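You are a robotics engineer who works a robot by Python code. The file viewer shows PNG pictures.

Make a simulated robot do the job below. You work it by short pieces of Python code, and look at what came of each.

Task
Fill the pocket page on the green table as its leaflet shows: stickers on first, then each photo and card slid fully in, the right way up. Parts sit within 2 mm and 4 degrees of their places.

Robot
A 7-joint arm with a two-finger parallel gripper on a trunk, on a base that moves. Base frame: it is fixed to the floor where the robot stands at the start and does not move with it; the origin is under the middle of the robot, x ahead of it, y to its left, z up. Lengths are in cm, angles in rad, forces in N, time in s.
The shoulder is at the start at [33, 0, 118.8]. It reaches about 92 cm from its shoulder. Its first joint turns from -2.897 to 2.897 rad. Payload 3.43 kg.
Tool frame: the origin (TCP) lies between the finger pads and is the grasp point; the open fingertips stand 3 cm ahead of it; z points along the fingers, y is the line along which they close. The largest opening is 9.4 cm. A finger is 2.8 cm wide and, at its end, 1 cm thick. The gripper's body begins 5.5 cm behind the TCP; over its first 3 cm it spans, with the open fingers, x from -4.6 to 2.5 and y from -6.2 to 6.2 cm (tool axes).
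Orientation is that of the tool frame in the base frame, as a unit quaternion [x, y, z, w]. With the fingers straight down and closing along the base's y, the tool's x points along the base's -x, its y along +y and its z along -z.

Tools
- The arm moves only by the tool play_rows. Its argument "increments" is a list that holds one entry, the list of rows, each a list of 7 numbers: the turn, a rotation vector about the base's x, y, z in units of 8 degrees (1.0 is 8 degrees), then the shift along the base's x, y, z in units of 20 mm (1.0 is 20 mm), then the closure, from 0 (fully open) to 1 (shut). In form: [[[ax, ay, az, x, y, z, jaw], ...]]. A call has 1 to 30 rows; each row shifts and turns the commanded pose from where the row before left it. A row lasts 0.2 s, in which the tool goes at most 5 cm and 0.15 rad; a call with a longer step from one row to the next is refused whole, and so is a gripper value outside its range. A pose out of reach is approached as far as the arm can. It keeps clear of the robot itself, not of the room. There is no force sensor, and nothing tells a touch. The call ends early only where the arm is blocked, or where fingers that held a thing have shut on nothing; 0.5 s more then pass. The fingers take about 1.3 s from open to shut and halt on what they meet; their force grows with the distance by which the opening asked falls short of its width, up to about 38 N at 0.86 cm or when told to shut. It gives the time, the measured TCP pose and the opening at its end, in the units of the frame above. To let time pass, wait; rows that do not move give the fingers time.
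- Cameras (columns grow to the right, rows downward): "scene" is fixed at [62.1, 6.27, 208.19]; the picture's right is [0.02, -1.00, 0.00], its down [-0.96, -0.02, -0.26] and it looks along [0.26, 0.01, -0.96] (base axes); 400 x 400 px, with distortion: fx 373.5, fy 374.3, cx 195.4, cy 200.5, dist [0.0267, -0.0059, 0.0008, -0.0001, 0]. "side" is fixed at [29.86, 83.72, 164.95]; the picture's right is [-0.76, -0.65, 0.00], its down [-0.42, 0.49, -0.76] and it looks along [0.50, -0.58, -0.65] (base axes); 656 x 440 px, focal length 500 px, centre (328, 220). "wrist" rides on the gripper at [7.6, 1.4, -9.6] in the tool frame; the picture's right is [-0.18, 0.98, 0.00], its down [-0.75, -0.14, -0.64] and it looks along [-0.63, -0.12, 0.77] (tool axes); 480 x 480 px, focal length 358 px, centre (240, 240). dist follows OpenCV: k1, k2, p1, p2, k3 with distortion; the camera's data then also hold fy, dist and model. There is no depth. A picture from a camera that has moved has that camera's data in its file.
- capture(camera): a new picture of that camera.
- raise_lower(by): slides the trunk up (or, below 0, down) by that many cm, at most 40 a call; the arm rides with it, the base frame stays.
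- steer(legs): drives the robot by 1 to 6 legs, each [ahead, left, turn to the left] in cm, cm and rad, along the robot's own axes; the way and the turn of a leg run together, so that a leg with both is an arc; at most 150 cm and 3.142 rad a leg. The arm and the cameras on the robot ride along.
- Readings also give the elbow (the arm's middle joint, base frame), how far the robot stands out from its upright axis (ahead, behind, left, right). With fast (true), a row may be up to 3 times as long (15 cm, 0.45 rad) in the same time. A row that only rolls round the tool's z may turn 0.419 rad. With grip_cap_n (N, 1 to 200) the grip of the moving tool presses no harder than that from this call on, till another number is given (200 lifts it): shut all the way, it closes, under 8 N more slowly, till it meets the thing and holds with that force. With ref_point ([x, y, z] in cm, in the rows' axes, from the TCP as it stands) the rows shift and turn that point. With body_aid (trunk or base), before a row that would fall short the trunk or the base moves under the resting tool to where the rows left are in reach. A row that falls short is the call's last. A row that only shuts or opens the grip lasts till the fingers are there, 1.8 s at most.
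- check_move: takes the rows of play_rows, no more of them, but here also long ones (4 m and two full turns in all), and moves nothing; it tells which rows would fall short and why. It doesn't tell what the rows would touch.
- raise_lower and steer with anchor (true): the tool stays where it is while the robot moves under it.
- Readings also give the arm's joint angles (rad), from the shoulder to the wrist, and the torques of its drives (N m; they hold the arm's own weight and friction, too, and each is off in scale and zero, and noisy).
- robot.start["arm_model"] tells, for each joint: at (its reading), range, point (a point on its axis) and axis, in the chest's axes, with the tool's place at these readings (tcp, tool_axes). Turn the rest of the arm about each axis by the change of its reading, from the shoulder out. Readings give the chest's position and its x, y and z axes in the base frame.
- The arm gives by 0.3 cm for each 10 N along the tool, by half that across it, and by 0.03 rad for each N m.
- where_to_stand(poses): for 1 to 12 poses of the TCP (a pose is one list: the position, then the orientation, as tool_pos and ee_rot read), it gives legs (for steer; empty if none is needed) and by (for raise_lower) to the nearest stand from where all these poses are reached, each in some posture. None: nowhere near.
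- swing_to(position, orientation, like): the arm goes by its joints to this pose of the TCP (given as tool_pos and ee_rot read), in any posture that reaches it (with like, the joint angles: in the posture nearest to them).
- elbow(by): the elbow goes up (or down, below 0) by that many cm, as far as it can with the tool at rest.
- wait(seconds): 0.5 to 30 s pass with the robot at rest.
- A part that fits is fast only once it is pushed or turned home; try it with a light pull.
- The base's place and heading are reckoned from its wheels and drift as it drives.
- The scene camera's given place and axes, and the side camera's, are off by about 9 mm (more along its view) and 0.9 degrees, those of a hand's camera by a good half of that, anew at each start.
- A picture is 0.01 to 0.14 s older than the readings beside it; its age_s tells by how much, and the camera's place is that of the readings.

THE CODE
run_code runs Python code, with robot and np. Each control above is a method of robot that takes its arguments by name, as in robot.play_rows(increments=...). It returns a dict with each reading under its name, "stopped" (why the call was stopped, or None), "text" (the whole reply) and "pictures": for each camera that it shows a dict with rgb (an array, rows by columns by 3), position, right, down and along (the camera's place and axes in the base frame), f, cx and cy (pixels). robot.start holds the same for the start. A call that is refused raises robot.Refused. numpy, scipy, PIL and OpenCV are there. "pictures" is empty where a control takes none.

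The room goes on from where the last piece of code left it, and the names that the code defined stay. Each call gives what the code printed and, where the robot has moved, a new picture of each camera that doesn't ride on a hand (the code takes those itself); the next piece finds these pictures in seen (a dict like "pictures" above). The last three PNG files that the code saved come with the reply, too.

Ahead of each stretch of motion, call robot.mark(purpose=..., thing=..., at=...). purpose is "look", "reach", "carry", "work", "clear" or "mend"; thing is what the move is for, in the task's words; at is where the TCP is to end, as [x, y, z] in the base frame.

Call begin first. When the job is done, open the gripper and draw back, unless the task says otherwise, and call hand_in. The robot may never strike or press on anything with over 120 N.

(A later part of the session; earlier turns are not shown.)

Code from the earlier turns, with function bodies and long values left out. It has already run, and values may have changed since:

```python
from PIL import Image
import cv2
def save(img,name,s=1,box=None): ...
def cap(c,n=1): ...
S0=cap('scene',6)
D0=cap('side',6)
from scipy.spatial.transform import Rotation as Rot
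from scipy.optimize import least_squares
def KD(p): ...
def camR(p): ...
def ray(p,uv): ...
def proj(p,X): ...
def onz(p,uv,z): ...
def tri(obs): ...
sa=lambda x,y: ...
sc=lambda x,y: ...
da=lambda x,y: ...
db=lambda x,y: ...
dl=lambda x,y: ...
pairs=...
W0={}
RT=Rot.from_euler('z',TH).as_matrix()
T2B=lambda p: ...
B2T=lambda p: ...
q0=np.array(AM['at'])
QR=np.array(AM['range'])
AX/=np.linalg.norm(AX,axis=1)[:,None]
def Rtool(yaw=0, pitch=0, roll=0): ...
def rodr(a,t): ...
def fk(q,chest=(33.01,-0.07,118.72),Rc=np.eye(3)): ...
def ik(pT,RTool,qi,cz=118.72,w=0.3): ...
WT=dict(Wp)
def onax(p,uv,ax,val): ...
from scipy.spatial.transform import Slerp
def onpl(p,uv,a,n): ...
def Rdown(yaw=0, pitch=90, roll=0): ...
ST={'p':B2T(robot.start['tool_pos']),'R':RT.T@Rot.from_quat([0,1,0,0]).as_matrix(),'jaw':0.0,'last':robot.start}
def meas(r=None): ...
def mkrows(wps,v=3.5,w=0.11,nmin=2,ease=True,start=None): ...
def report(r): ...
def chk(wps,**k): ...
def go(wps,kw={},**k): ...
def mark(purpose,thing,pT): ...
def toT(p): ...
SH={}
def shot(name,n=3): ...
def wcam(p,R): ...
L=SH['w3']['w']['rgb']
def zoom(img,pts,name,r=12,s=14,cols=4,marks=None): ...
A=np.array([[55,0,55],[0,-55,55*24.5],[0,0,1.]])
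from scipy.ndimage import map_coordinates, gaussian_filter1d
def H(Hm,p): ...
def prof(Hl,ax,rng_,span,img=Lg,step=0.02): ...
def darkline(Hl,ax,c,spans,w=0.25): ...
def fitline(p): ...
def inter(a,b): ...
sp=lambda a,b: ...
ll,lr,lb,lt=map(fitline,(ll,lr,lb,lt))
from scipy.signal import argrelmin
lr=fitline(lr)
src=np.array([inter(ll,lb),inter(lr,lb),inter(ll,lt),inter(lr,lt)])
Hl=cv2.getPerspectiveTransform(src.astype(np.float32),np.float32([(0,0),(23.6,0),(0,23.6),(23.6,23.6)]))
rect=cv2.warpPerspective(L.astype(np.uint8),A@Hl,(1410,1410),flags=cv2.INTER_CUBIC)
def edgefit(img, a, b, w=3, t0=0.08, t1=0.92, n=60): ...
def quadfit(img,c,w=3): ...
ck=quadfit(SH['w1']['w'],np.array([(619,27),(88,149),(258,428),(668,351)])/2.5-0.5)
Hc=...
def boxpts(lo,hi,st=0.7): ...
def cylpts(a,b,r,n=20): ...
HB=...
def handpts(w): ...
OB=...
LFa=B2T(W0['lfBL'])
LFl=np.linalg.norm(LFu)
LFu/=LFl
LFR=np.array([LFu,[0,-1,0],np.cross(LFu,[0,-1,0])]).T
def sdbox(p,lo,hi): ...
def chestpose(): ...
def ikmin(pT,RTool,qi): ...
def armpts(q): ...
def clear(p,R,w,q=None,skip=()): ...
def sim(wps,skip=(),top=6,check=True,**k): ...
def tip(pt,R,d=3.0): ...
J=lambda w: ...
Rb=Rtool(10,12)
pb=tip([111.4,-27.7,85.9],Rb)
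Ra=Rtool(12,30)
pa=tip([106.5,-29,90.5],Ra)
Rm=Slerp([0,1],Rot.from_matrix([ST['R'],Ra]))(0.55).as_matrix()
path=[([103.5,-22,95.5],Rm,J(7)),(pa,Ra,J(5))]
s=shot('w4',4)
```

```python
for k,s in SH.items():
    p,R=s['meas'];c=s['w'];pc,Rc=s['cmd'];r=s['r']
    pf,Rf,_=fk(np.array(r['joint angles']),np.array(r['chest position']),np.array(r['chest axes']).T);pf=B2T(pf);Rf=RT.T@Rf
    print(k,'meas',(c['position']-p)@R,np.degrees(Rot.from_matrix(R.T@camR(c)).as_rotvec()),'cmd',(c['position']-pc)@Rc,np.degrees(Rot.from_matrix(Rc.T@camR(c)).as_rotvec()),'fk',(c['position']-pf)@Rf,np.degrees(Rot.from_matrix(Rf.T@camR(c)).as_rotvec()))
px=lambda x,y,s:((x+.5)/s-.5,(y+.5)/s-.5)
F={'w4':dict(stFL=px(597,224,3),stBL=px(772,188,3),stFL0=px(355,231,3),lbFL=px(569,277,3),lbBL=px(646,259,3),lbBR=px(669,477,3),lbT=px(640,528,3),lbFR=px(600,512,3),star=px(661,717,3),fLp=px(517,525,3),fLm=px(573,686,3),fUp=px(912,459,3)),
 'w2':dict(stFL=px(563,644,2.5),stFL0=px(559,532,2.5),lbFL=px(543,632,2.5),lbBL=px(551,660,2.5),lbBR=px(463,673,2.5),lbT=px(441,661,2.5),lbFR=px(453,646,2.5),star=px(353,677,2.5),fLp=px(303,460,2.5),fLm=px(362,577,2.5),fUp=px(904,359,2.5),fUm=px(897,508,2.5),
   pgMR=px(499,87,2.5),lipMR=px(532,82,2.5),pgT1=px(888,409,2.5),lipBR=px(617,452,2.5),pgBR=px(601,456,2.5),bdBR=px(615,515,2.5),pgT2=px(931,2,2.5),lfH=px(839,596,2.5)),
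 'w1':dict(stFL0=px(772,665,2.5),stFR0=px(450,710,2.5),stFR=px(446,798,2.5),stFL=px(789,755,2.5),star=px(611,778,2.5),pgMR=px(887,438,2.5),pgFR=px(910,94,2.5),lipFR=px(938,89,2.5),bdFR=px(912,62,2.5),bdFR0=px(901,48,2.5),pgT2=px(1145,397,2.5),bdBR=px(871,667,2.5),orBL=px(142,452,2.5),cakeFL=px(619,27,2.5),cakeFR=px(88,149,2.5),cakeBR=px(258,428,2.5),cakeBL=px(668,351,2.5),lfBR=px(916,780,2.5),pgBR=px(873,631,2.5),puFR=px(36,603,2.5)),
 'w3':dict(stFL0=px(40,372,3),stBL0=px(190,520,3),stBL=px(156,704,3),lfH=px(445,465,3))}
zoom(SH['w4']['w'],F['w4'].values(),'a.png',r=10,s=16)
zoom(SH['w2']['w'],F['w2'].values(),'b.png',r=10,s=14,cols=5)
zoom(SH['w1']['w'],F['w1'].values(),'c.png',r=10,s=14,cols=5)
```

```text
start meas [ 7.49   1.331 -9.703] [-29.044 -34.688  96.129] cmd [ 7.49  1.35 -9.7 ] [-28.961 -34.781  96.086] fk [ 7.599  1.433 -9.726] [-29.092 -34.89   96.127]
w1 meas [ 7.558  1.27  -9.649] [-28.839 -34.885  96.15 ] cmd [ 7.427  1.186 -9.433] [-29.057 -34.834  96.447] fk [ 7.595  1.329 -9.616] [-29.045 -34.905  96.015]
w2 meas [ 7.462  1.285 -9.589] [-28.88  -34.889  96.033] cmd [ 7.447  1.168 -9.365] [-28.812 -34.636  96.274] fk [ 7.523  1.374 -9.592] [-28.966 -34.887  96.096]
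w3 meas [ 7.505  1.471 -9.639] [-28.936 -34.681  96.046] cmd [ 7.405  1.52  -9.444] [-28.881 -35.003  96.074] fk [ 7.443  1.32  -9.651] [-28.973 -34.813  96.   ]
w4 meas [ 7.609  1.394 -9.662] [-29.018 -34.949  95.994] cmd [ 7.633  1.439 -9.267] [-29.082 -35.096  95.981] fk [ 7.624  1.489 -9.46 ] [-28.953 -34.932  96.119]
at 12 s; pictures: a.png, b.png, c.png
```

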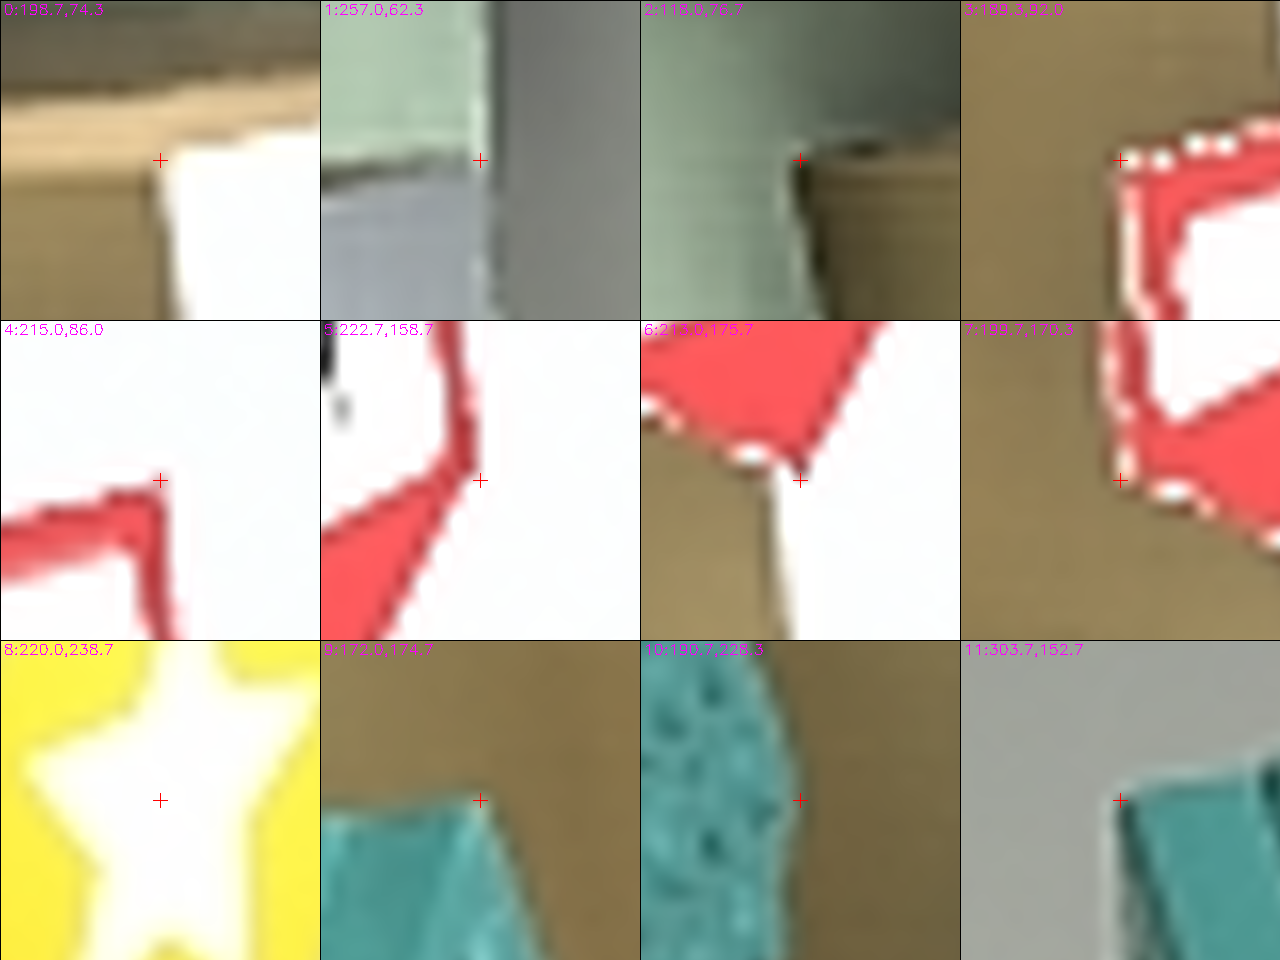

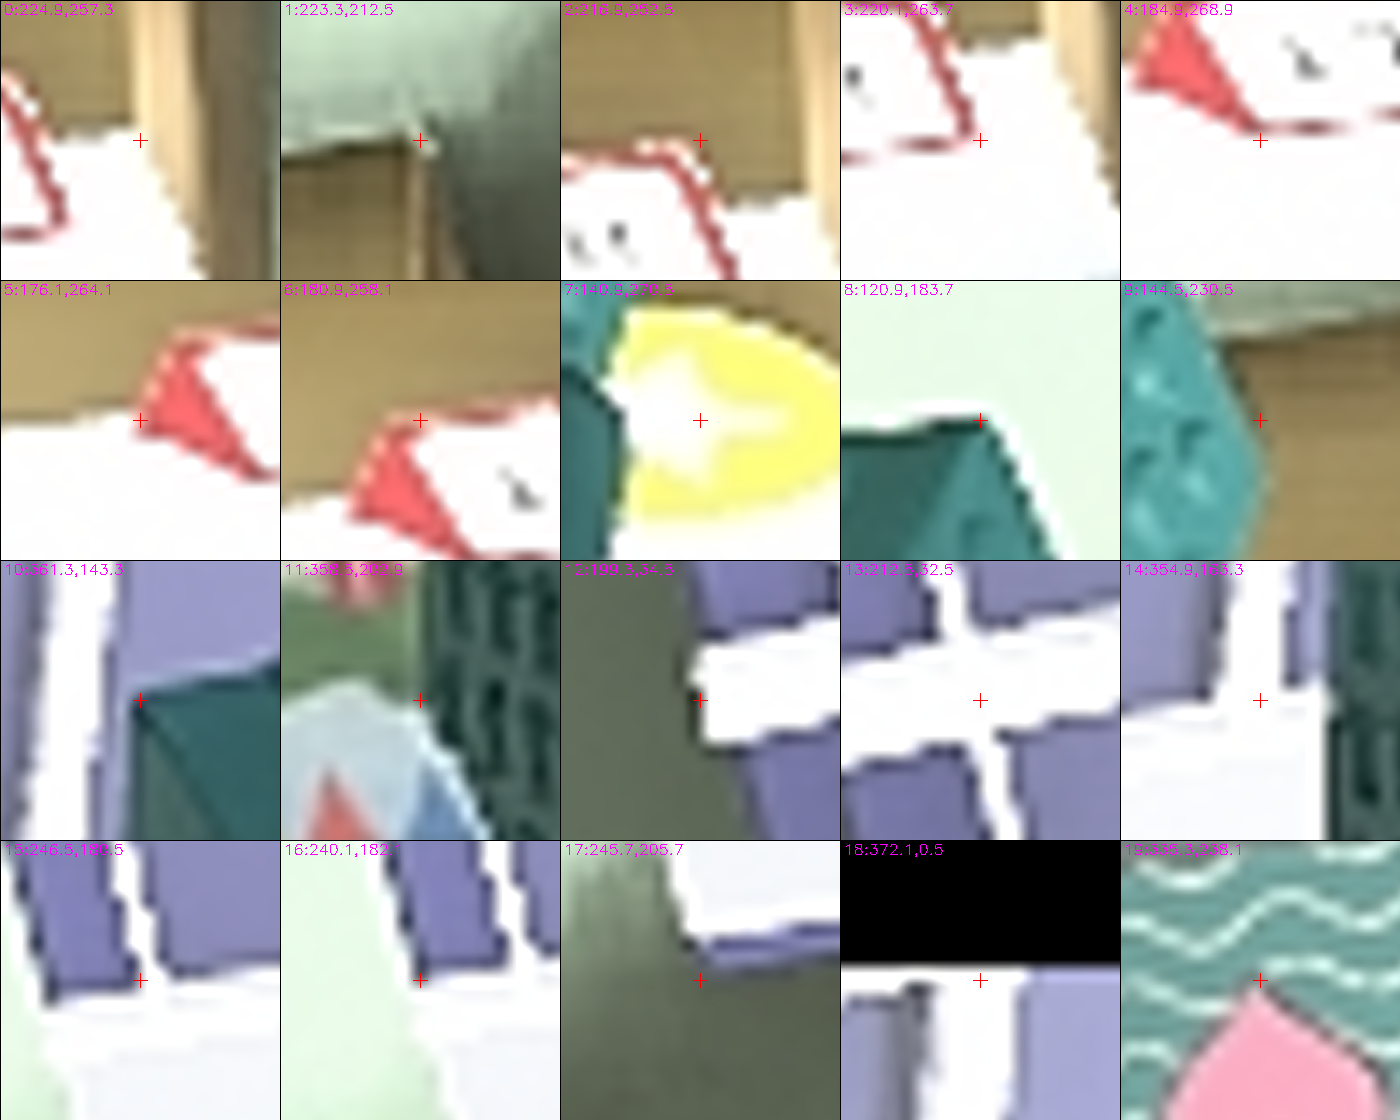

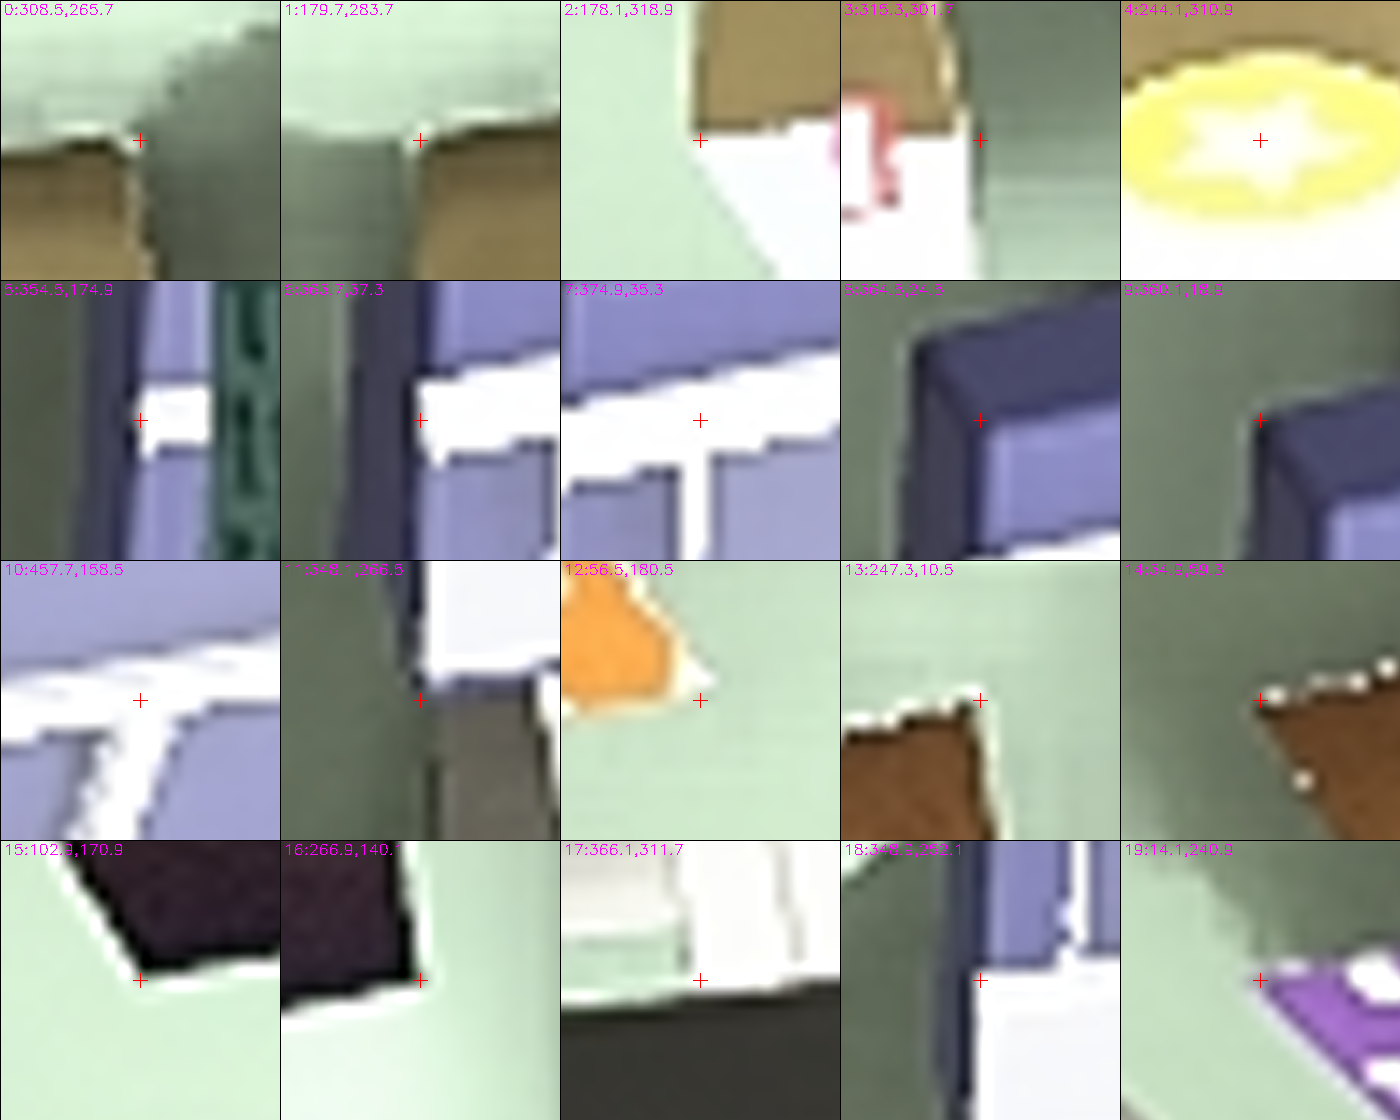

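```python
F['w4'].update(stFL=(198.8,73.8),lbFL=(189.9,92.2),lbBL=(215.2,86.4),lbBR=(222.6,158.3),lbT=(213,175.5),lbFR=(200,170.2),star=(220.2,239.0),fLm=(190.7,226.5));F['w4'].pop('stBL')
F['w2'].update(stFL=(224.5,256.5),lbFL=(215.4,252.9),lbBL=(219.9,263.8),lbBR=(184.7,268.4),lbT=(175.6,265.2),lbFR=(179,258.4),star=(139.5,270.5),fLp=(121.7,183.6),fLm=(145.2,232),fUp=(360.7,143.2),fUm=(358.6,203.2),lipMR=(211.8,31.5),pgT1=(354.4,163.8),pgBR=(239.8,182),bdBR=(245.7,204.8),lfH=(335.0,238.3),pgMR=(199.1,34.2));F['w2'].pop('pgT2')
F['w1'].update(stFL0=(307.6,265.6),stFR=(177.5,318.4),stFL=(314.3,301.2),star=(244.5,310.8),pgT2=(458.8,157.3),bdBR=(348.5,265.8),orBL=(57.8,179.8),cakeFL=(246.9,10.5),cakeFR=(34.5,59.6),cakeBR=(103.1,170.7),cakeBL=(266.6,140.1),bdFR=(364.7,25),pgBR=(348.6,251.4),puFR=(13,239.8),lipFR=(374.6,35.6));F['w1'].pop('lfBR')
F['S']={k:np.array(v[0])-0.4 for k,v in pairs.items()};F['D']={k:np.array(v[1])-0.42 for k,v in pairs.items()}
for c in 'SD':
    for k in ['label','heart']:F[c].pop(k)
F['D'].update(stFL0=np.array(da(245,540))-.42)
HE_p=np.array([7.56,1.37,-9.63]);HE_R=Rot.from_rotvec(np.radians([-28.97,-34.84,96.07])).as_matrix()
def bestpose(s):
    c=s['w'];R1=camR(c)@HE_R.T;p1=c['position']-R1@HE_p;p2,R2=s['meas']
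    return (p1+p2)/2,Rot.from_matrix([R1,R2]).mean().as_matrix()
d2r=np.pi/180
PR={} # name:(prior, sigma)
def addp(n,v,s): PR[n]=(np.atleast_1d(np.array(v,float)),np.ones(np.size(v))*np.array(s,float))
addp('he',np.zeros(6),[.3]*3+[.35*d2r]*3);addp('S',np.zeros(6),[.7]*3+[.6*d2r]*3);addp('D',np.zeros(6),[.7]*3+[.6*d2r]*3)
addp('fw',0,0.002);addp('zt',79.6,2);addp('zc',83.1,2);addp('fing',[1.35,2.95,0,0.12],[.1,.06,.05,.15])
CARD=dict(cake=(15.2,10.2),**{'or':(7.6,10.2)},te=(7.6,10.2),ga=(15.2,10.2),be=(15.2,10.2))
for k in CARD: addp(k,[*B2T(np.mean([W0[k+c] for c in ['FL','FR','BL','BR']],0))[:2],0],[3,3,.1])
addp('pg',[89.1,-9.6,0,87.2],[3,3,.1,2]);addp('pgg',[11.8,10.65,3.8,0.6,0.1,0.08,11.4,13.0,0.8],[.1,.2,.1,.1,.3,.05,.5,.5,.5])
addp('st',[111.7,-25,0,85.7,19.3,6],[3,3,.1,2,1,1]);addp('lb',[111.9,-27.9,0],[3,3,.1]);addp('lbg',[2.3,1.1,0.7],[.03,.03,.1]);addp('star',[111.9,-34.7],3)
for k in ['tabBR','tabFR','tabBL']: addp(k,B2T(W0[k])[:2],5)
for k in ['lfTL','lfTR','lfBL']: addp(k,B2T(W0[k]),5)
addp('lfH',[110.5,-14,86.5],5)
def r2(a): return np.array([[np.cos(a),-np.sin(a)],[np.sin(a),np.cos(a)]])
def world(V):
    Wd={}
    for k,(w,h) in CARD.items():
        c=V[k]
        for n,(a,b) in dict(FL=(-1,1),FR=(-1,-1),BL=(1,1),BR=(1,-1)).items(): Wd[k+n]=np.r_[c[:2]+r2(c[2])@[a*h/2,b*w/2],V['zc']]
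    g=V['pg'];hw,rp,dv,lip,liph,sh,bf,bb,bt=V['pgg']
    for n,x in dict(pgT1=(rp,-dv,0),pgT2=(0,-dv,0),pgT3=(0,dv,0),pgT4=(-rp,dv,0),pgFL=(-rp,hw,0),pgFR=(-rp,-hw,0),pgML=(0,hw,0),pgMR=(0,-hw,0),pgBR=(rp-.17,-hw,0),pgBL=(rp-.17,hw,0),
        lipMR=(0,-hw+lip,liph),lipFR=(-rp,-hw+lip,liph),lipBR=(rp-.17,-hw+lip,liph),lipML=(0,hw-lip,liph),lipFL=(-rp,hw-lip,liph),lipBL=(rp-.17,hw-lip,liph),
        bdFR=(-bf,-hw,-sh),bdFR0=(-bf,-hw,-sh-bt),bdBR=(bb,-hw,-sh),bdFL=(-bf,hw,-sh),bdFL0=(-bf,hw,-sh-bt),bdBL=(bb,hw,-sh),bdBL0=(bb,hw,-sh-bt),bdBR0=(bb,-hw,-sh-bt)).items(): Wd[n]=np.r_[g[:2]+r2(g[2])@x[:2],g[3]+x[2]]
    g=V['st']
    for n,x in dict(stFL=(0,0),stFR=(0,-g[4]),stBL=(g[5],0),stBR=(g[5],-g[4])).items():
        Wd[n]=np.r_[g[:2]+r2(g[2])@x,g[3]];Wd[n+'0']=np.r_[Wd[n][:2],V['zt']]
    a,b,t=V['lbg'];l=V['lb']
    for n,x in dict(lbFL=(-b,a),lbBL=(b,a),lbBR=(b,-a+t),lbFR=(-b,-a+t),lbT=(0,-a)).items(): Wd[n]=np.r_[l[:2]+r2(l[2])@x,g[3]+.04]
    Wd['star']=np.r_[V['star'],g[3]+.04]
    for k in ['tabBR','tabFR','tabBL']: Wd[k]=np.r_[V[k],V['zt']]
    for k in ['lfTL','lfTR','lfBL','lfH']: Wd[k]=V[k]
    for fn in EXTRA: fn(V,Wd)
    return Wd
EXTRA=[];LINES={};TOOLPTS=[]
rv=lambda x:cv2.Rodrigues(np.array(x,float))[0]
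BP={}
def toolpose(V,k):
    if k not in BP: BP[k]=bestpose(SH[k])
    p,R=BP[k];e=V.get('e_'+k,np.zeros(6));p,R=p+e[:3],rv(e[3:])@R
    b=SH[k].get('stance')
    if b:
        x=V[b];Rz=rv([0,0,x[2]]);o=np.array([80.,0,0]);p=Rz@(p-o)+o+[x[0],x[1],0];R=Rz@R
    return p,R
FIX={'S':toT(S0),'D':toT(D0)}
FIXR={k:camR(v) for k,v in FIX.items()}
def camat(V,p,R):
    Rc=R@rv(V['he'][3:])@HE_R
    return dict(position=p+R@(HE_p+V['he'][:3]),right=Rc[:,0],down=Rc[:,1],along=Rc[:,2],f=357.8*(1+V['fw'][0]),cx=239.5,cy=239.5)
def camof(V,k):
    if k in FIX:
        c=dict(FIX[k]);Rc=rv(V[k][3:])@FIXR[k];c.update(position=c['position']+V[k][:3],right=Rc[:,0],down=Rc[:,1],along=Rc[:,2]);return c
    c=camat(V,*toolpose(V,k));c['rgb']=SH[k]['w']['rgb'];return c
def allpts(V,Wd,k):
    if k in FIX: return Wd
    p,R=toolpose(V,k);a,z,dw,rr=V['fing'];w=SH[k]['r']['gripper_width']/2+dw;o=dict(Wd)
    for n,x in dict(fLp=(a,-w,z),fLm=(-a+rr,-w,z),fUp=(a,w,z),fUm=(-a,w,z)).items(): o[n]=p+R@x
    for fn in TOOLPTS: fn(V,k,p,R,o)
    return o
V={}
def BA(verbose=True,only=None,show=()):
    for k in list(F)+list(LINES):
        if k not in FIX and 'e_'+k not in PR: addp('e_'+k,np.zeros(6),[.07]*3+[.12*d2r]*3)
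    for n in PR:
        if n not in V: V[n]=PR[n][0].copy()
    names=list(PR) if only is None else only[0];shots=list(dict.fromkeys(list(F)+list(LINES))) if only is None else only[1]
    ix=np.cumsum([0]+[len(PR[n][0]) for n in names]);mu=np.concatenate([PR[n][0] for n in names]);sg=np.concatenate([PR[n][1] for n in names])
    def un(x):
        y=mu+sg*x;U=dict(V);U.update({n:y[ix[i]:ix[i+1]] for i,n in enumerate(names)});return U
    def res(U):
        Wd=world(U);out={}
        for k in shots:
            c=camof(U,k);o=allpts(U,Wd,k);f=F.get(k,{})
            if f:
                e=proj(c,[o[n] for n in f])-np.array(list(f.values()))
                for n,x in zip(f,e): out[k,n]=x*([1,.2] if n.startswith('lip') else 1)
            for (a,b),pts in LINES.get(k,{}).items():
                Rc=np.array([c['right'],c['down'],c['along']]);nn=Rc@np.cross(o[a]-c['position'],o[b]-c['position']);nn/=np.linalg.norm(nn[:2])
                out[k,a+'-'+b]=(np.array(pts)-[c['cx'],c['cy']])@nn[:2]+nn[2]*c['f']
        return out
    def fn(x):
        e=np.concatenate(list(res(un(x)).values()))/0.5
        return np.r_[np.sign(e)*np.sqrt(2*2.25*(np.sqrt(1+e*e/2.25)-1)),x]
    s=least_squares(fn,(np.concatenate([V[n] for n in names])-mu)/sg,max_nfev=15,diff_step=None)
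    V.update(un(s.x));sd=np.sqrt(np.diag(np.linalg.inv(s.jac.T@s.jac)))*sg
    R_=res(V);print('rms',np.sqrt(np.mean(np.concatenate(list(R_.values()))**2)),{k:np.round(v,1).tolist() for k,v in R_.items() if np.abs(v).max()>1.2})
    for i,n in enumerate(names):
        if verbose or n in show: print(n,V[n],'+-',sd[ix[i]:ix[i+1]])
import time;t=time.time();BA();print(time.time()-t)
```

```text
Traceback (most recent call last):
  File "code16", line 99, in <module>
    import time;t=time.time();BA();print(time.time()-t)
                              ~~^^
  File "code16", line 94, in BA
    s=least_squares(fn,(np.concatenate([V[n] for n in names])-mu)/sg,max_nfev=15,diff_step=None)
  File "code16", line 92, in fn
    e=np.concatenate(list(res(un(x)).values()))/0.5
                          ~~~^^^^^^^
  File "code16", line 85, in res
    e=proj(c,[o[n] for n in f])-np.array(list(f.values()))
              ~^^^
KeyError: 'puFR'
at 12 s; pictures: none, as the robot has not moved
```

```python
F['w1'].pop('puFR')
t=time.time(); BA(); print(time.time()-t)
```

```text
rms 0.3214328618844849 {('w2', 'star'): [-1.5, -0.5]}
he [ 0.385 -0.057  0.022 -0.001 -0.002 -0.001] +- [0.059 0.039 0.098 0.002 0.002 0.002]
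S [-0.303 -0.021 -0.145 -0.001  0.01   0.003] +- [0.467 0.398 0.284 0.003 0.004 0.002]
D [-0.321  0.326  0.152 -0.003  0.007  0.002] +- [0.309 0.249 0.294 0.002 0.002 0.002]
fw [-0.] +- [0.002]
zt [79.996] +- [0.11]
zc [83.374] +- [0.101]
fing [1.376 2.953 0.036 0.124] +- [0.016 0.055 0.024 0.037]
cake [ 81.138 -35.458   0.003] +- [0.09  0.061 0.003]
or [ 81.263 -51.477   0.007] +- [0.114 0.095 0.01 ]
te [80.833 32.566 -0.004] +- [0.168 0.141 0.007]
ga [80.96  16.575 -0.   ] +- [0.141 0.122 0.006]
be [97.927 30.653 -0.002] +- [0.175 0.135 0.006]
pg [88.025 -9.412  0.006 87.458] +- [0.098 0.062 0.002 0.102]
pgg [11.819 10.591  3.758  0.593  0.041  0.065 11.265 13.099  0.972] +- [0.042 0.036 0.041 0.026 0.106 0.044 0.045 0.086 0.086]
st [110.696 -24.805   0.003  85.859  19.017   5.874] +- [0.114 0.063 0.005 0.096 0.074 0.06 ]
lb [110.809 -27.828  -0.008] +- [0.117 0.067 0.008]
lbg [2.293 1.092 0.684] +- [0.016 0.017 0.029]
star [110.788 -34.273] +- [0.12  0.083]
tabBR [127.654 -63.161] +- [0.228 0.236]
tabFR [ 73.952 -63.155] +- [0.172 0.208]
tabBL [127.315  44.744] +- [0.263 0.182]
lfTL [120.643  23.344 106.429] +- [0.242 0.163 0.205]
lfTR [120.74  -18.72  106.603] +- [0.213 0.191 0.221]
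lfBL [105.8    22.819  80.053] +- [0.23  0.17  0.272]
lfH [109.191 -13.782  86.497] +- [0.16  0.063 0.137]
e_w4 [ 0.011 -0.044 -0.     0.     0.     0.   ] +- [0.059 0.058 0.058 0.002 0.002 0.002]
e_w2 [ 0.008  0.042  0.011  0.001 -0.001  0.   ] +- [0.05  0.047 0.054 0.002 0.002 0.002]
e_w1 [-0.018 -0.002  0.008 -0.    -0.    -0.   ] +- [0.054 0.056 0.056 0.002 0.002 0.002]
e_w3 [ 0.012 -0.    -0.021  0.001  0.     0.   ] +- [0.059 0.061 0.059 0.002 0.002 0.002]
1.741332769393921
at 12 s; pictures: none, as the robot has not moved
```

```python
OB=dict(table=([73.6,-63.3,76],[127.7,45,80]),board=([76.7,-21.3,86.4],[101.2,2.5,87.5]),pedestal=([77.2,-18.1,80],[100.6,-0.8,86.4]),pins=([99.3,-15.1,87],[100.2,-3.8,88.3]),stblock=([110.7,-43.9,80],[116.6,-24.8,85.86]),
 cake=([76,-43.1,80],[86.3,-27.8,83.4]),orange=([76,-55.3,80],[86.4,-47.6,83.4]),purple=([93,-57.2,80],[103.3,-49.4,83.4]),garden=([75.8,8.9,80],[86.1,24.2,83.4]),teal=([75.7,28.7,80],[86,36.4,83.4]),beach=([92.8,23,80],[103.1,38.3,83.4]))
LFa=V['lfBL'].copy()
qn=np.array(ST['last']['joint angles'])
for yaw,pt in [(0,14),(0,17),(6,14),(10,12),(10,14),(15,10),(15,12),(20,10)]:
    R=Rtool(yaw,pt);p=tip([110.2,-27.7,86],R);q,e=ikmin(p,R,qn)
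    print(yaw,pt,np.round(q,2),[(k,round(float(v),1)) for k,v in sorted(clear(p,R,1.5,q,('stblock',)).items(),key=lambda x:x[1])[:5]])
def topview(c,z,u0,u1,v0,v1,s=60):
    us=np.arange(u1,u0,-1/s);vs=np.arange(v1,v0,-1/s);Vv,U=np.meshgrid(vs,us)
    X=np.c_[U.ravel(),Vv.ravel(),np.full(U.size,z)]
    if 'dist' in c: uv=proj(c,X)
    else:
        Xc=(X-c['position'])@camR(c);uv=Xc[:,:2]/Xc[:,2:]*c['f']+[c['cx'],c['cy']]
    uv=uv.reshape(*U.shape,2).astype(np.float32)
    return cv2.remap(np.clip(c['rgb'],0,255).astype(np.uint8),uv[...,0],uv[...,1],cv2.INTER_CUBIC)
save(np.vstack([topview(camof(V,k),85.9,108.5,113,-44,-24) for k in ['w4','w1','S','D']]),'a.png')
```

```text
0 14 [ 0.39  0.7  -0.85  1.1   0.25 -0.29  1.84] [(('fore', 'board'), -0.5), (('wrist', 'board'), -0.5), (('fore', 'pedestal'), 1.0), (('wrist', 'pedestal'), 1.0), (('cam', 'board'), 1.5)]
0 17 [ 0.43  0.74 -0.93  1.12  0.25 -0.35  1.9 ] [(('fore', 'board'), -0.5), (('wrist', 'board'), -0.5), (('wrist', 'pedestal'), 1.5), (('fore', 'pedestal'), 1.7), (('cam', 'board'), 2.1)]
6 14 [ 0.51  0.79 -1.08  1.12  0.56 -0.24  1.69] [(('wrist', 'board'), -0.4), (('fore', 'board'), 0.5), (('cam', 'board'), 1.5), (('wrist', 'pedestal'), 2.9), (('cam', 'pedestal'), 3.2)]
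10 12 [ 0.58  0.88 -1.26  1.1   0.82 -0.13  1.58] [(('wrist', 'board'), 0.7), (('cam', 'board'), 1.1), (('fore', 'board'), 1.4), (('rail', 'table'), 3.0), (('cam', 'pedestal'), 3.3)]
10 14 [ 0.58  0.89 -1.26  1.11  0.81 -0.18  1.6 ] [(('wrist', 'board'), 0.8), (('cam', 'board'), 1.5), (('fore', 'board'), 1.7), (('rail', 'table'), 3.3), (('cam', 'pedestal'), 3.7)]
15 10 [ 0.55  0.87 -1.02  1.08  1.5  -0.31  0.77] [(('cam', 'board'), 1.0), (('wrist', 'cake'), 1.4), (('rail', 'table'), 2.7), (('flange', 'cake'), 3.0), (('body', 'table'), 3.0)]
15 12 [ 0.58  0.92 -1.16  1.09  1.44 -0.26  0.93] [(('cam', 'board'), 1.4), (('wrist', 'cake'), 2.4), (('rail', 'table'), 3.0), (('body', 'table'), 3.4), (('flange', 'cake'), 3.8)]
20 10 [ 0.46  0.86 -0.76  0.96  1.62 -0.53  0.47] [(('wrist', 'cake'), 1.7), (('cam', 'board'), 1.8), (('rail', 'table'), 2.7), (('body', 'table'), 3.0), (('flange', 'cake'), 3.2)]
at 12 s; pictures: a.png
```

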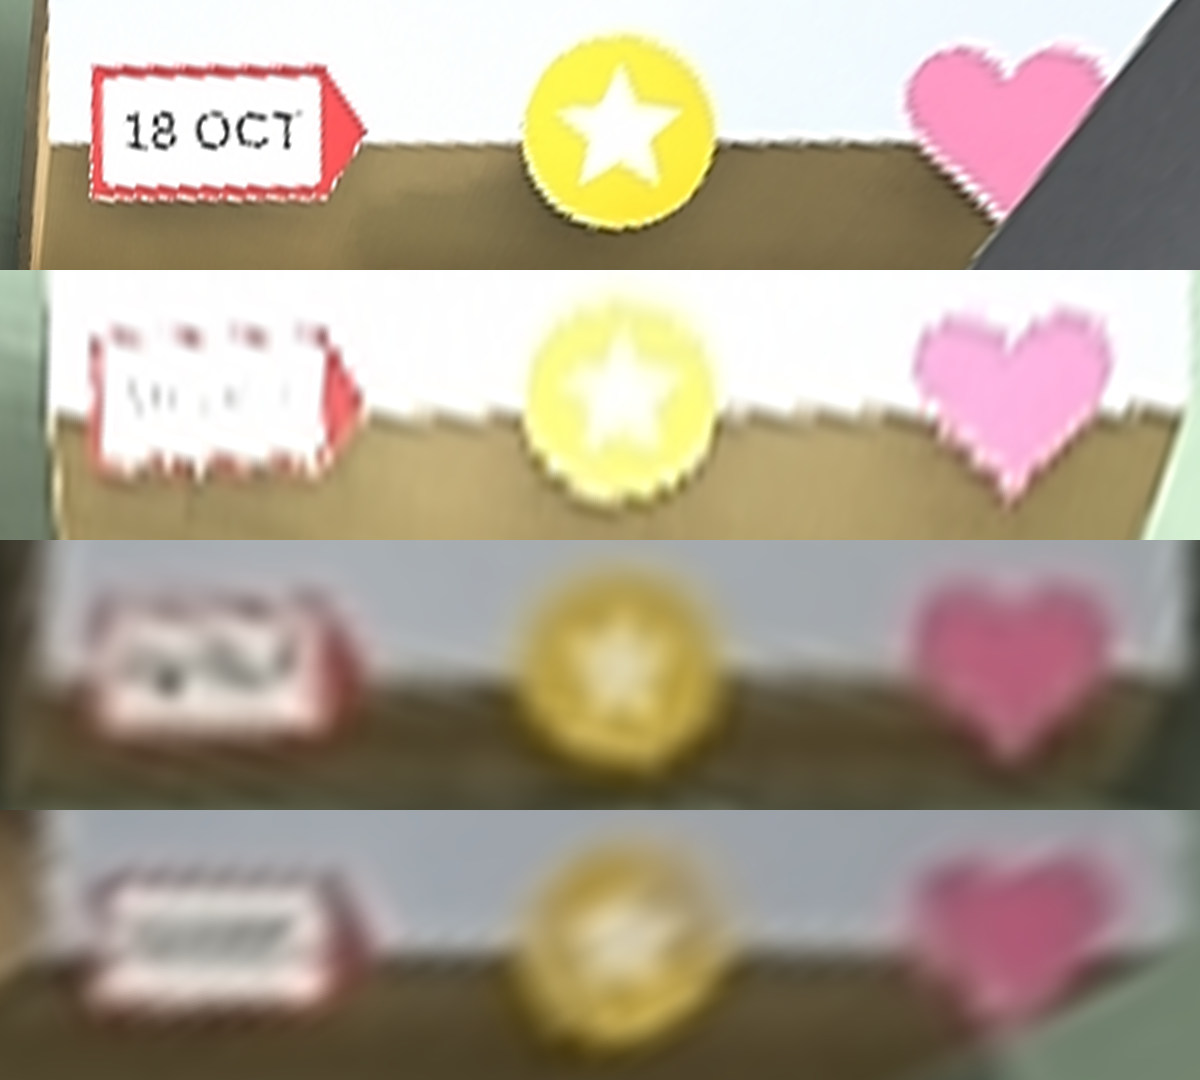

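```python
def Rp(pitch,yaw,yaw0=0,roll=0): # pad plane tilted about v, hand yawed within the plane
    return Rot.from_euler('z',yaw0,degrees=True).as_matrix()@Rot.from_euler('x',roll,degrees=True).as_matrix()@Rot.from_euler('y',pitch,degrees=True).as_matrix()@Rtool(yaw)
Rg=Rp(13,16);pg_=np.array([110.52,-28.8,86.0])-Rg@[-1.38,0,2.97]
def err(k): return toolpose(V,k)[0]-SH[k]['cmd'][0]
print(err('w4'),pg_)
path=[(pg_-1.3*Rg[:,2]-err('w4'),Rg,J(1.8))]
sim(path)
mark('reach','label sticker',pg_)
r=go(path,v=2.5,w=0.08)
s=shot('w5',3)
def overlay(k,name,s=3,box=None,pts=None,polys=()):
    c=camof(V,k);o=allpts(V,world(V),k) if pts is None else pts
    box=box or (0,0,c['rgb'].shape[1],c['rgb'].shape[0])
    im=np.array(Image.fromarray(np.clip(c['rgb'],0,255).astype(np.uint8)).crop(box).resize((int((box[2]-box[0])*s),int((box[3]-box[1])*s)),Image.BICUBIC))
    tr=lambda X:(proj(c,X)-box[:2]+.5)*s-.5
    for n,X in o.items():
        if (X-c['position'])@c['along']<1: continue
        x,y=tr(X)[0]
        if 0<=x<im.shape[1] and 0<=y<im.shape[0]:
            cv2.drawMarker(im,(int(round(x)),int(round(y))),(0,0,255),cv2.MARKER_CROSS,9,1);cv2.putText(im,n,(int(x)+5,int(y)-4),0,0.45,(0,0,255),1)
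    for pl in polys: cv2.polylines(im,[np.round(tr(pl)*16).astype(np.int32)],True,(0,60,255),1,cv2.LINE_AA,4)
    save(im,name)
overlay('w5','a.png');save(s['d'],'b.png',5,(240,80,500,280));save(s['s'],'c.png',6,(150,100,330,280))
```

```text
[ 0.326  0.043 -0.141] [107.368 -28.292  86.728]
5 rows; end q [ 0.69  1.01 -1.41  1.18  1.5  -0.16  1.12] ik err 0.06
   [(('flo', 'stblock'), (1.89, 4)), (('fup', 'stblock'), (2.06, 4)), (('cam', 'board'), (2.6, 4)), (('wrist', 'cake'), (2.87, 4)), (('rail', 'table'), (3.42, 4)), (('body', 'table'), (3.84, 4))]
5 rows: every row is in reach
t 13.6 stopped None meas [105.978 -28.68   86.97 ] err [ 0.155  0.014 -0.18 ] rot err deg [ 0.22   0.088 -0.3  ] w 1.74
   q [0.691, 1.08, -1.532, 1.173, 1.642, -0.077, 1.091] tau [0.65, 22.1, 7.88, 2.25, -0.83, 0.82, -0.11] chest [32.91, -0.05, 118.68] base [0.0, 0.2, 0.002]
at 14 s; pictures: scene, side, a.png, b.png, c.png
```

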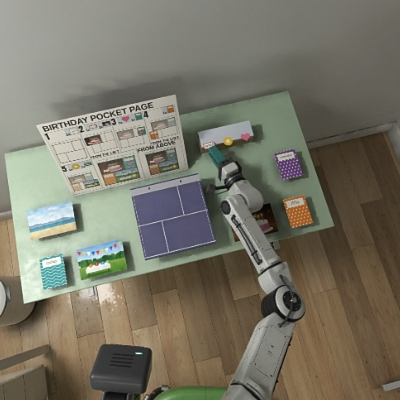

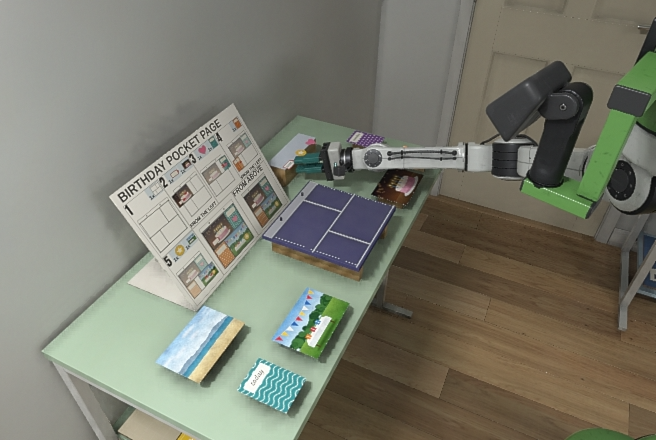

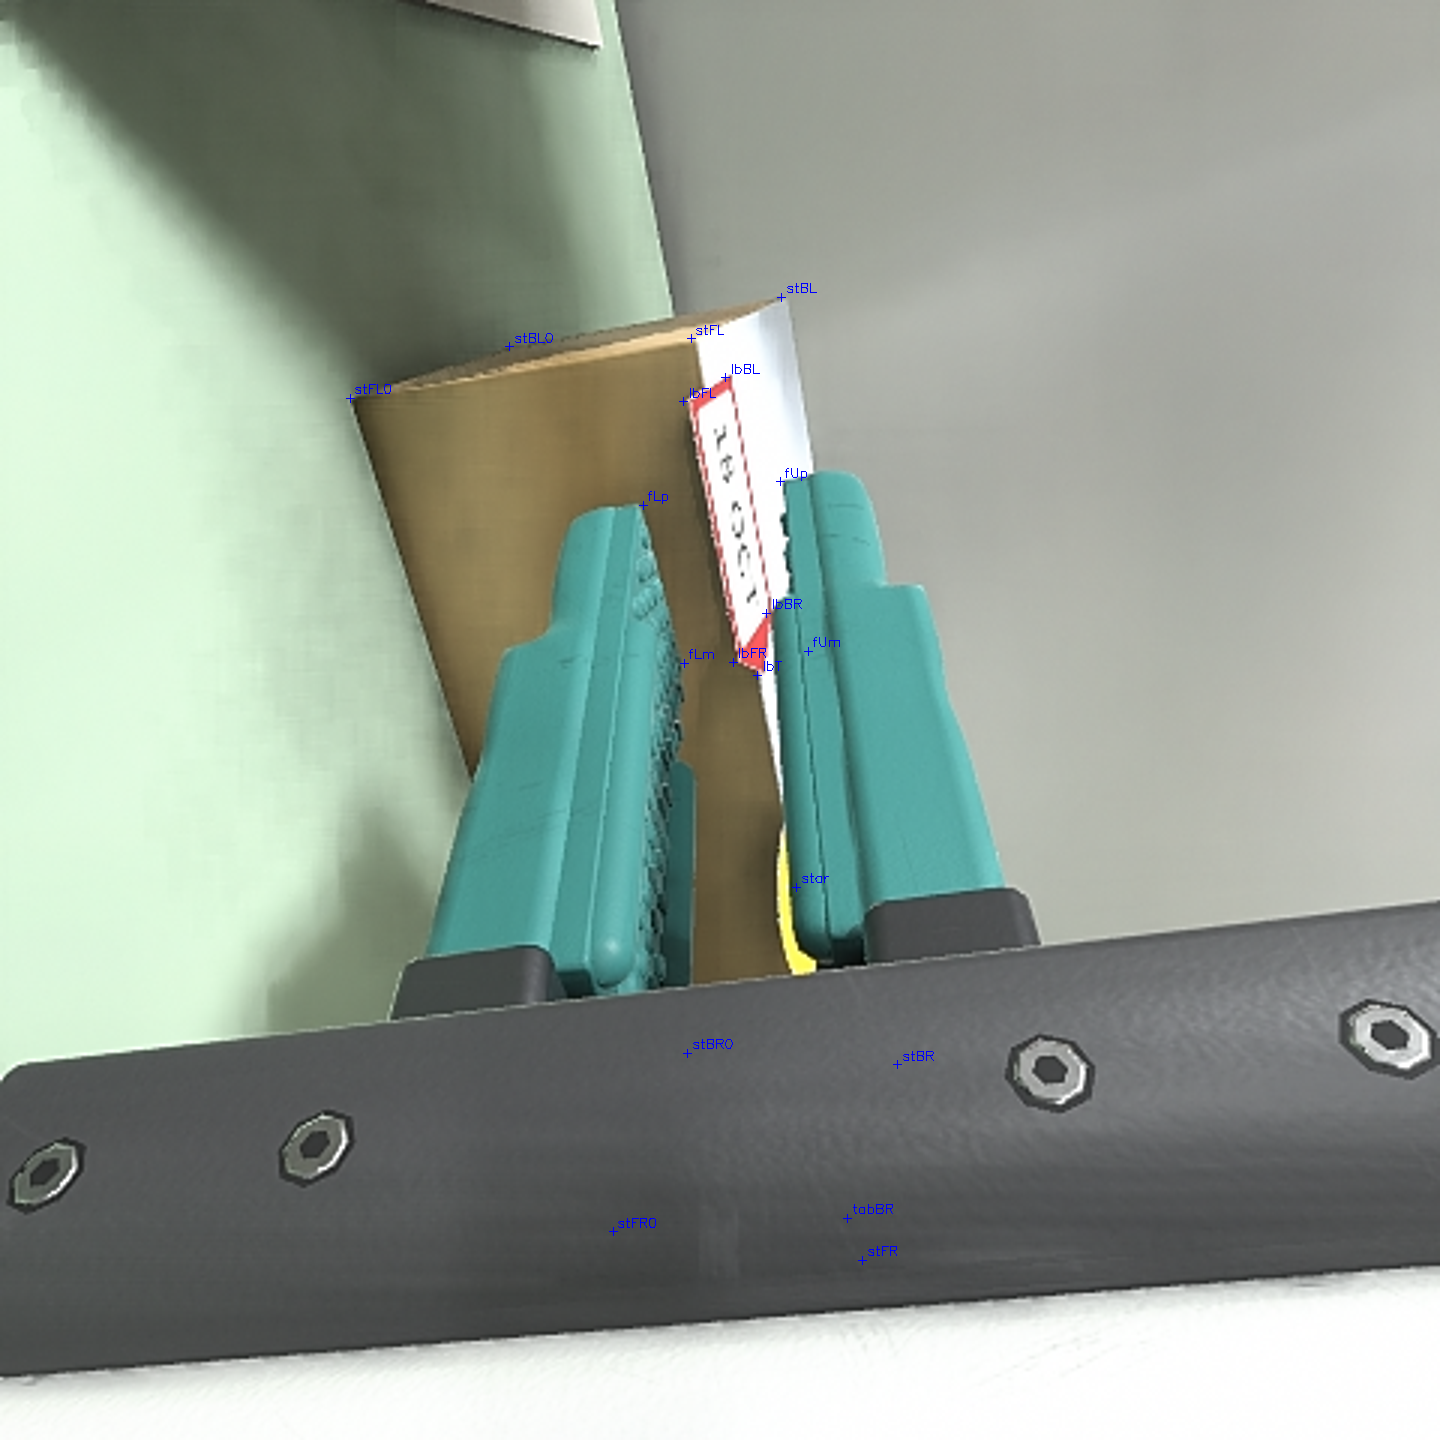

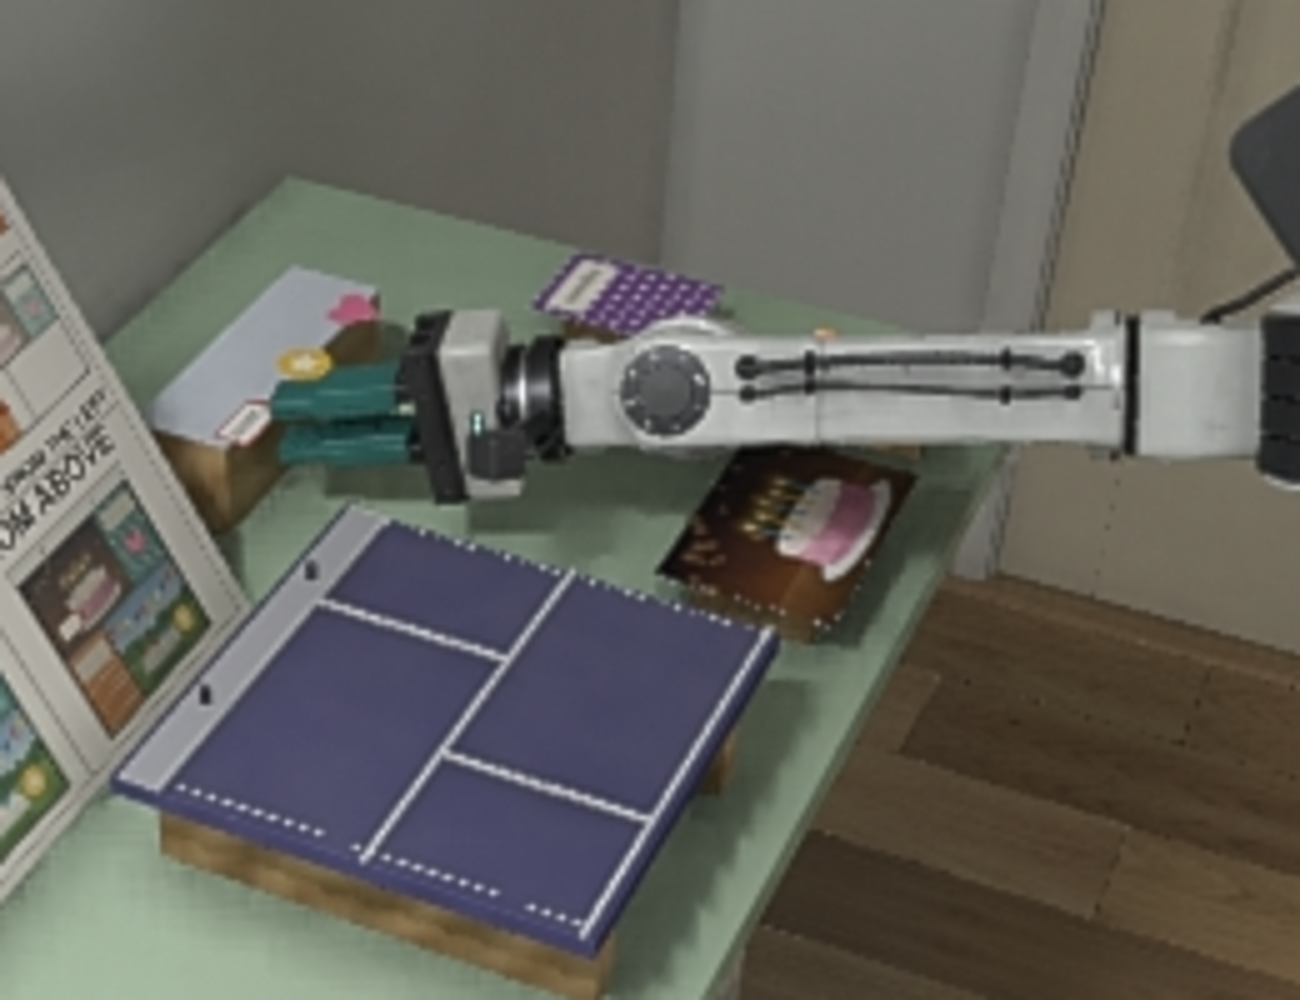

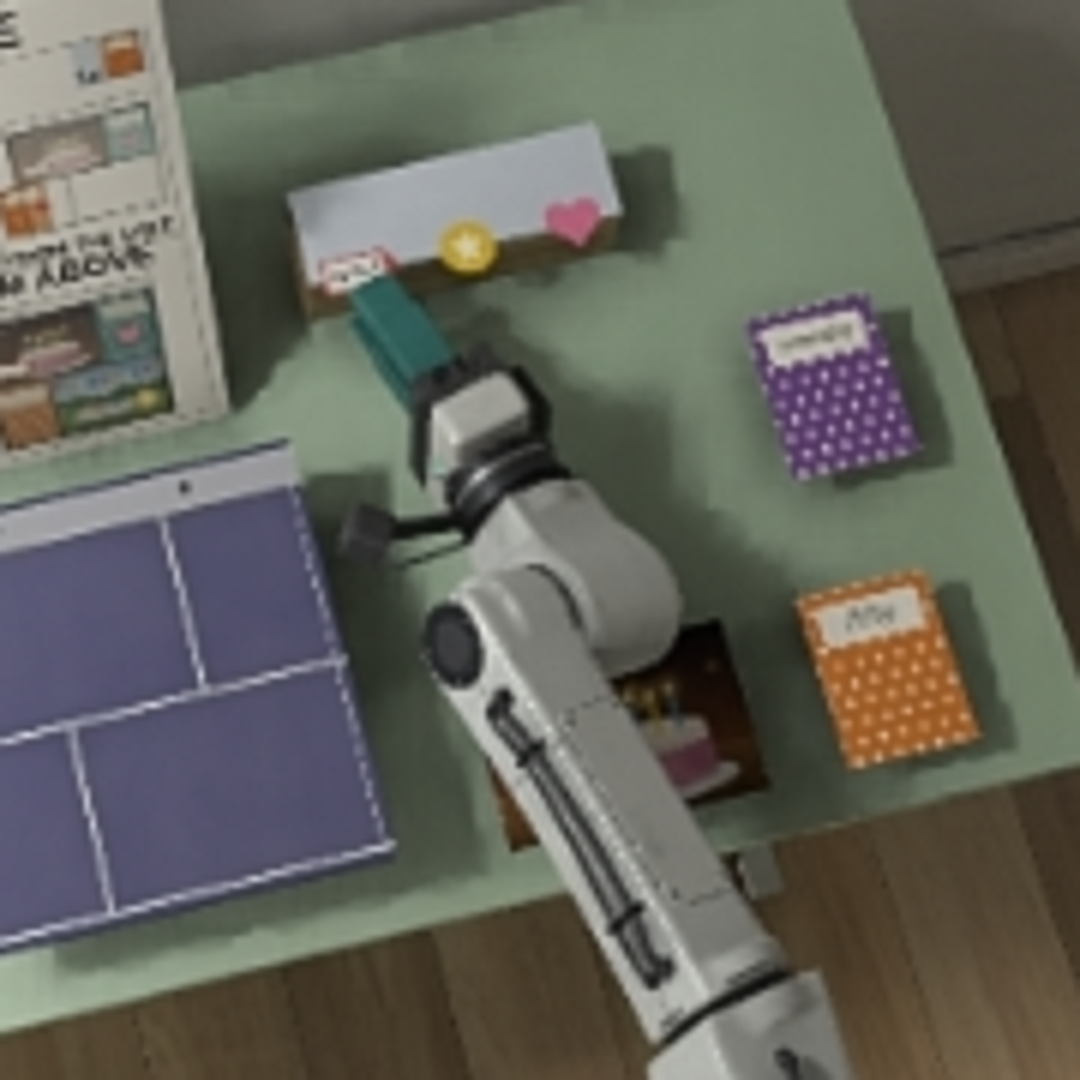

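```python
F['w5']=dict(stFL=px(695,337,3),stBL=px(787,296,3),stFL0=px(352,402,3),lbFL=px(688,402,3),lbBL=px(730,375,3),lbBR=px(771,611,3),lbFR=px(738,661,3),lbT=px(763,672,3),fLp=px(639,505,3),fUp=px(786,481,3))
SH['w5']['r']['gripper_width']=1.8;SH['w4']['r']['gripper_width']=5.04
BA(False,show=['he','fing','st','lb','e_w5','zc','pg'])
o=allpts(V,world(V),'w5');print({k:o[k] for k in ['fLp','fLm','fUp','fUm','stFL','lbFL','lbFR']},err('w5'))
overlay('w5','a.png',10,(180,95,310,235))
c=camof(V,'D');p,R=toolpose(V,'w5')
def drawon(c,img,name,s,box,sets):
    im=np.array(Image.fromarray(np.clip(img,0,255).astype(np.uint8)).crop(box).resize((int((box[2]-box[0])*s),int((box[3]-box[1])*s)),Image.BICUBIC))
    for pl in sets: cv2.polylines(im,[np.round(((proj(c,pl)-box[:2]+.5)*s-.5)*16).astype(np.int32)],True,(255,0,0),1,cv2.LINE_AA,4)
    save(im,name)
sets=[np.array(x)@R.T+p for x in [[[2.2,-4.9,-5.5],[2.2,4.9,-5.5],[2.2,4.9,-10.5],[2.2,-4.9,-10.5]],[[-2.2,4.9,-5.5],[2.2,4.9,-5.5],[2.2,4.9,-10.5],[-2.2,4.9,-10.5]],[[1.4,.9,3],[1.4,1.9,3],[-1.4,1.9,3],[1.4,1.9,3]],[[1.4,-.9,3],[1.4,-1.9,3]]]]
drawon(c,SH['w5']['d']['rgb'],'b.png',14,(280,120,380,200),sets)
```

```text
rms 0.33290059512220743 {('w2', 'star'): [-1.4, -0.5], ('w5', 'stFL0'): [0.2, -1.3]}
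he [ 0.443 -0.05  -0.079 -0.001 -0.002 -0.001] +- [0.048 0.034 0.079 0.002 0.002 0.002]
zc [83.455] +- [0.085]
fing [1.386 2.952 0.077 0.128] +- [0.015 0.051 0.015 0.038]
pg [87.932 -9.395  0.006 87.542] +- [0.083 0.059 0.002 0.085]
st [110.575 -24.783   0.003  85.956  19.      5.891] +- [0.094 0.049 0.004 0.066 0.072 0.056]
lb [110.687 -27.788  -0.003] +- [0.096 0.053 0.006]
e_w5 [ 0.003 -0.008 -0.022  0.002  0.    -0.001] +- [0.055 0.045 0.05  0.002 0.002 0.002]
{'fLp': array([108.203, -26.539,  85.516]), 'fLm': array([108.898, -29.083,  85.336]), 'fUp': array([108.649, -26.552,  87.418]), 'fUm': array([109.378, -29.219,  87.228]), 'stFL': array([110.575, -24.783,  85.956]), 'lbFL': array([109.6  , -25.503,  85.996]), 'lbFR': array([109.59 , -29.394,  85.996])} [ 0.2    0.013 -0.135]
at 14 s; pictures: a.png, b.png
```

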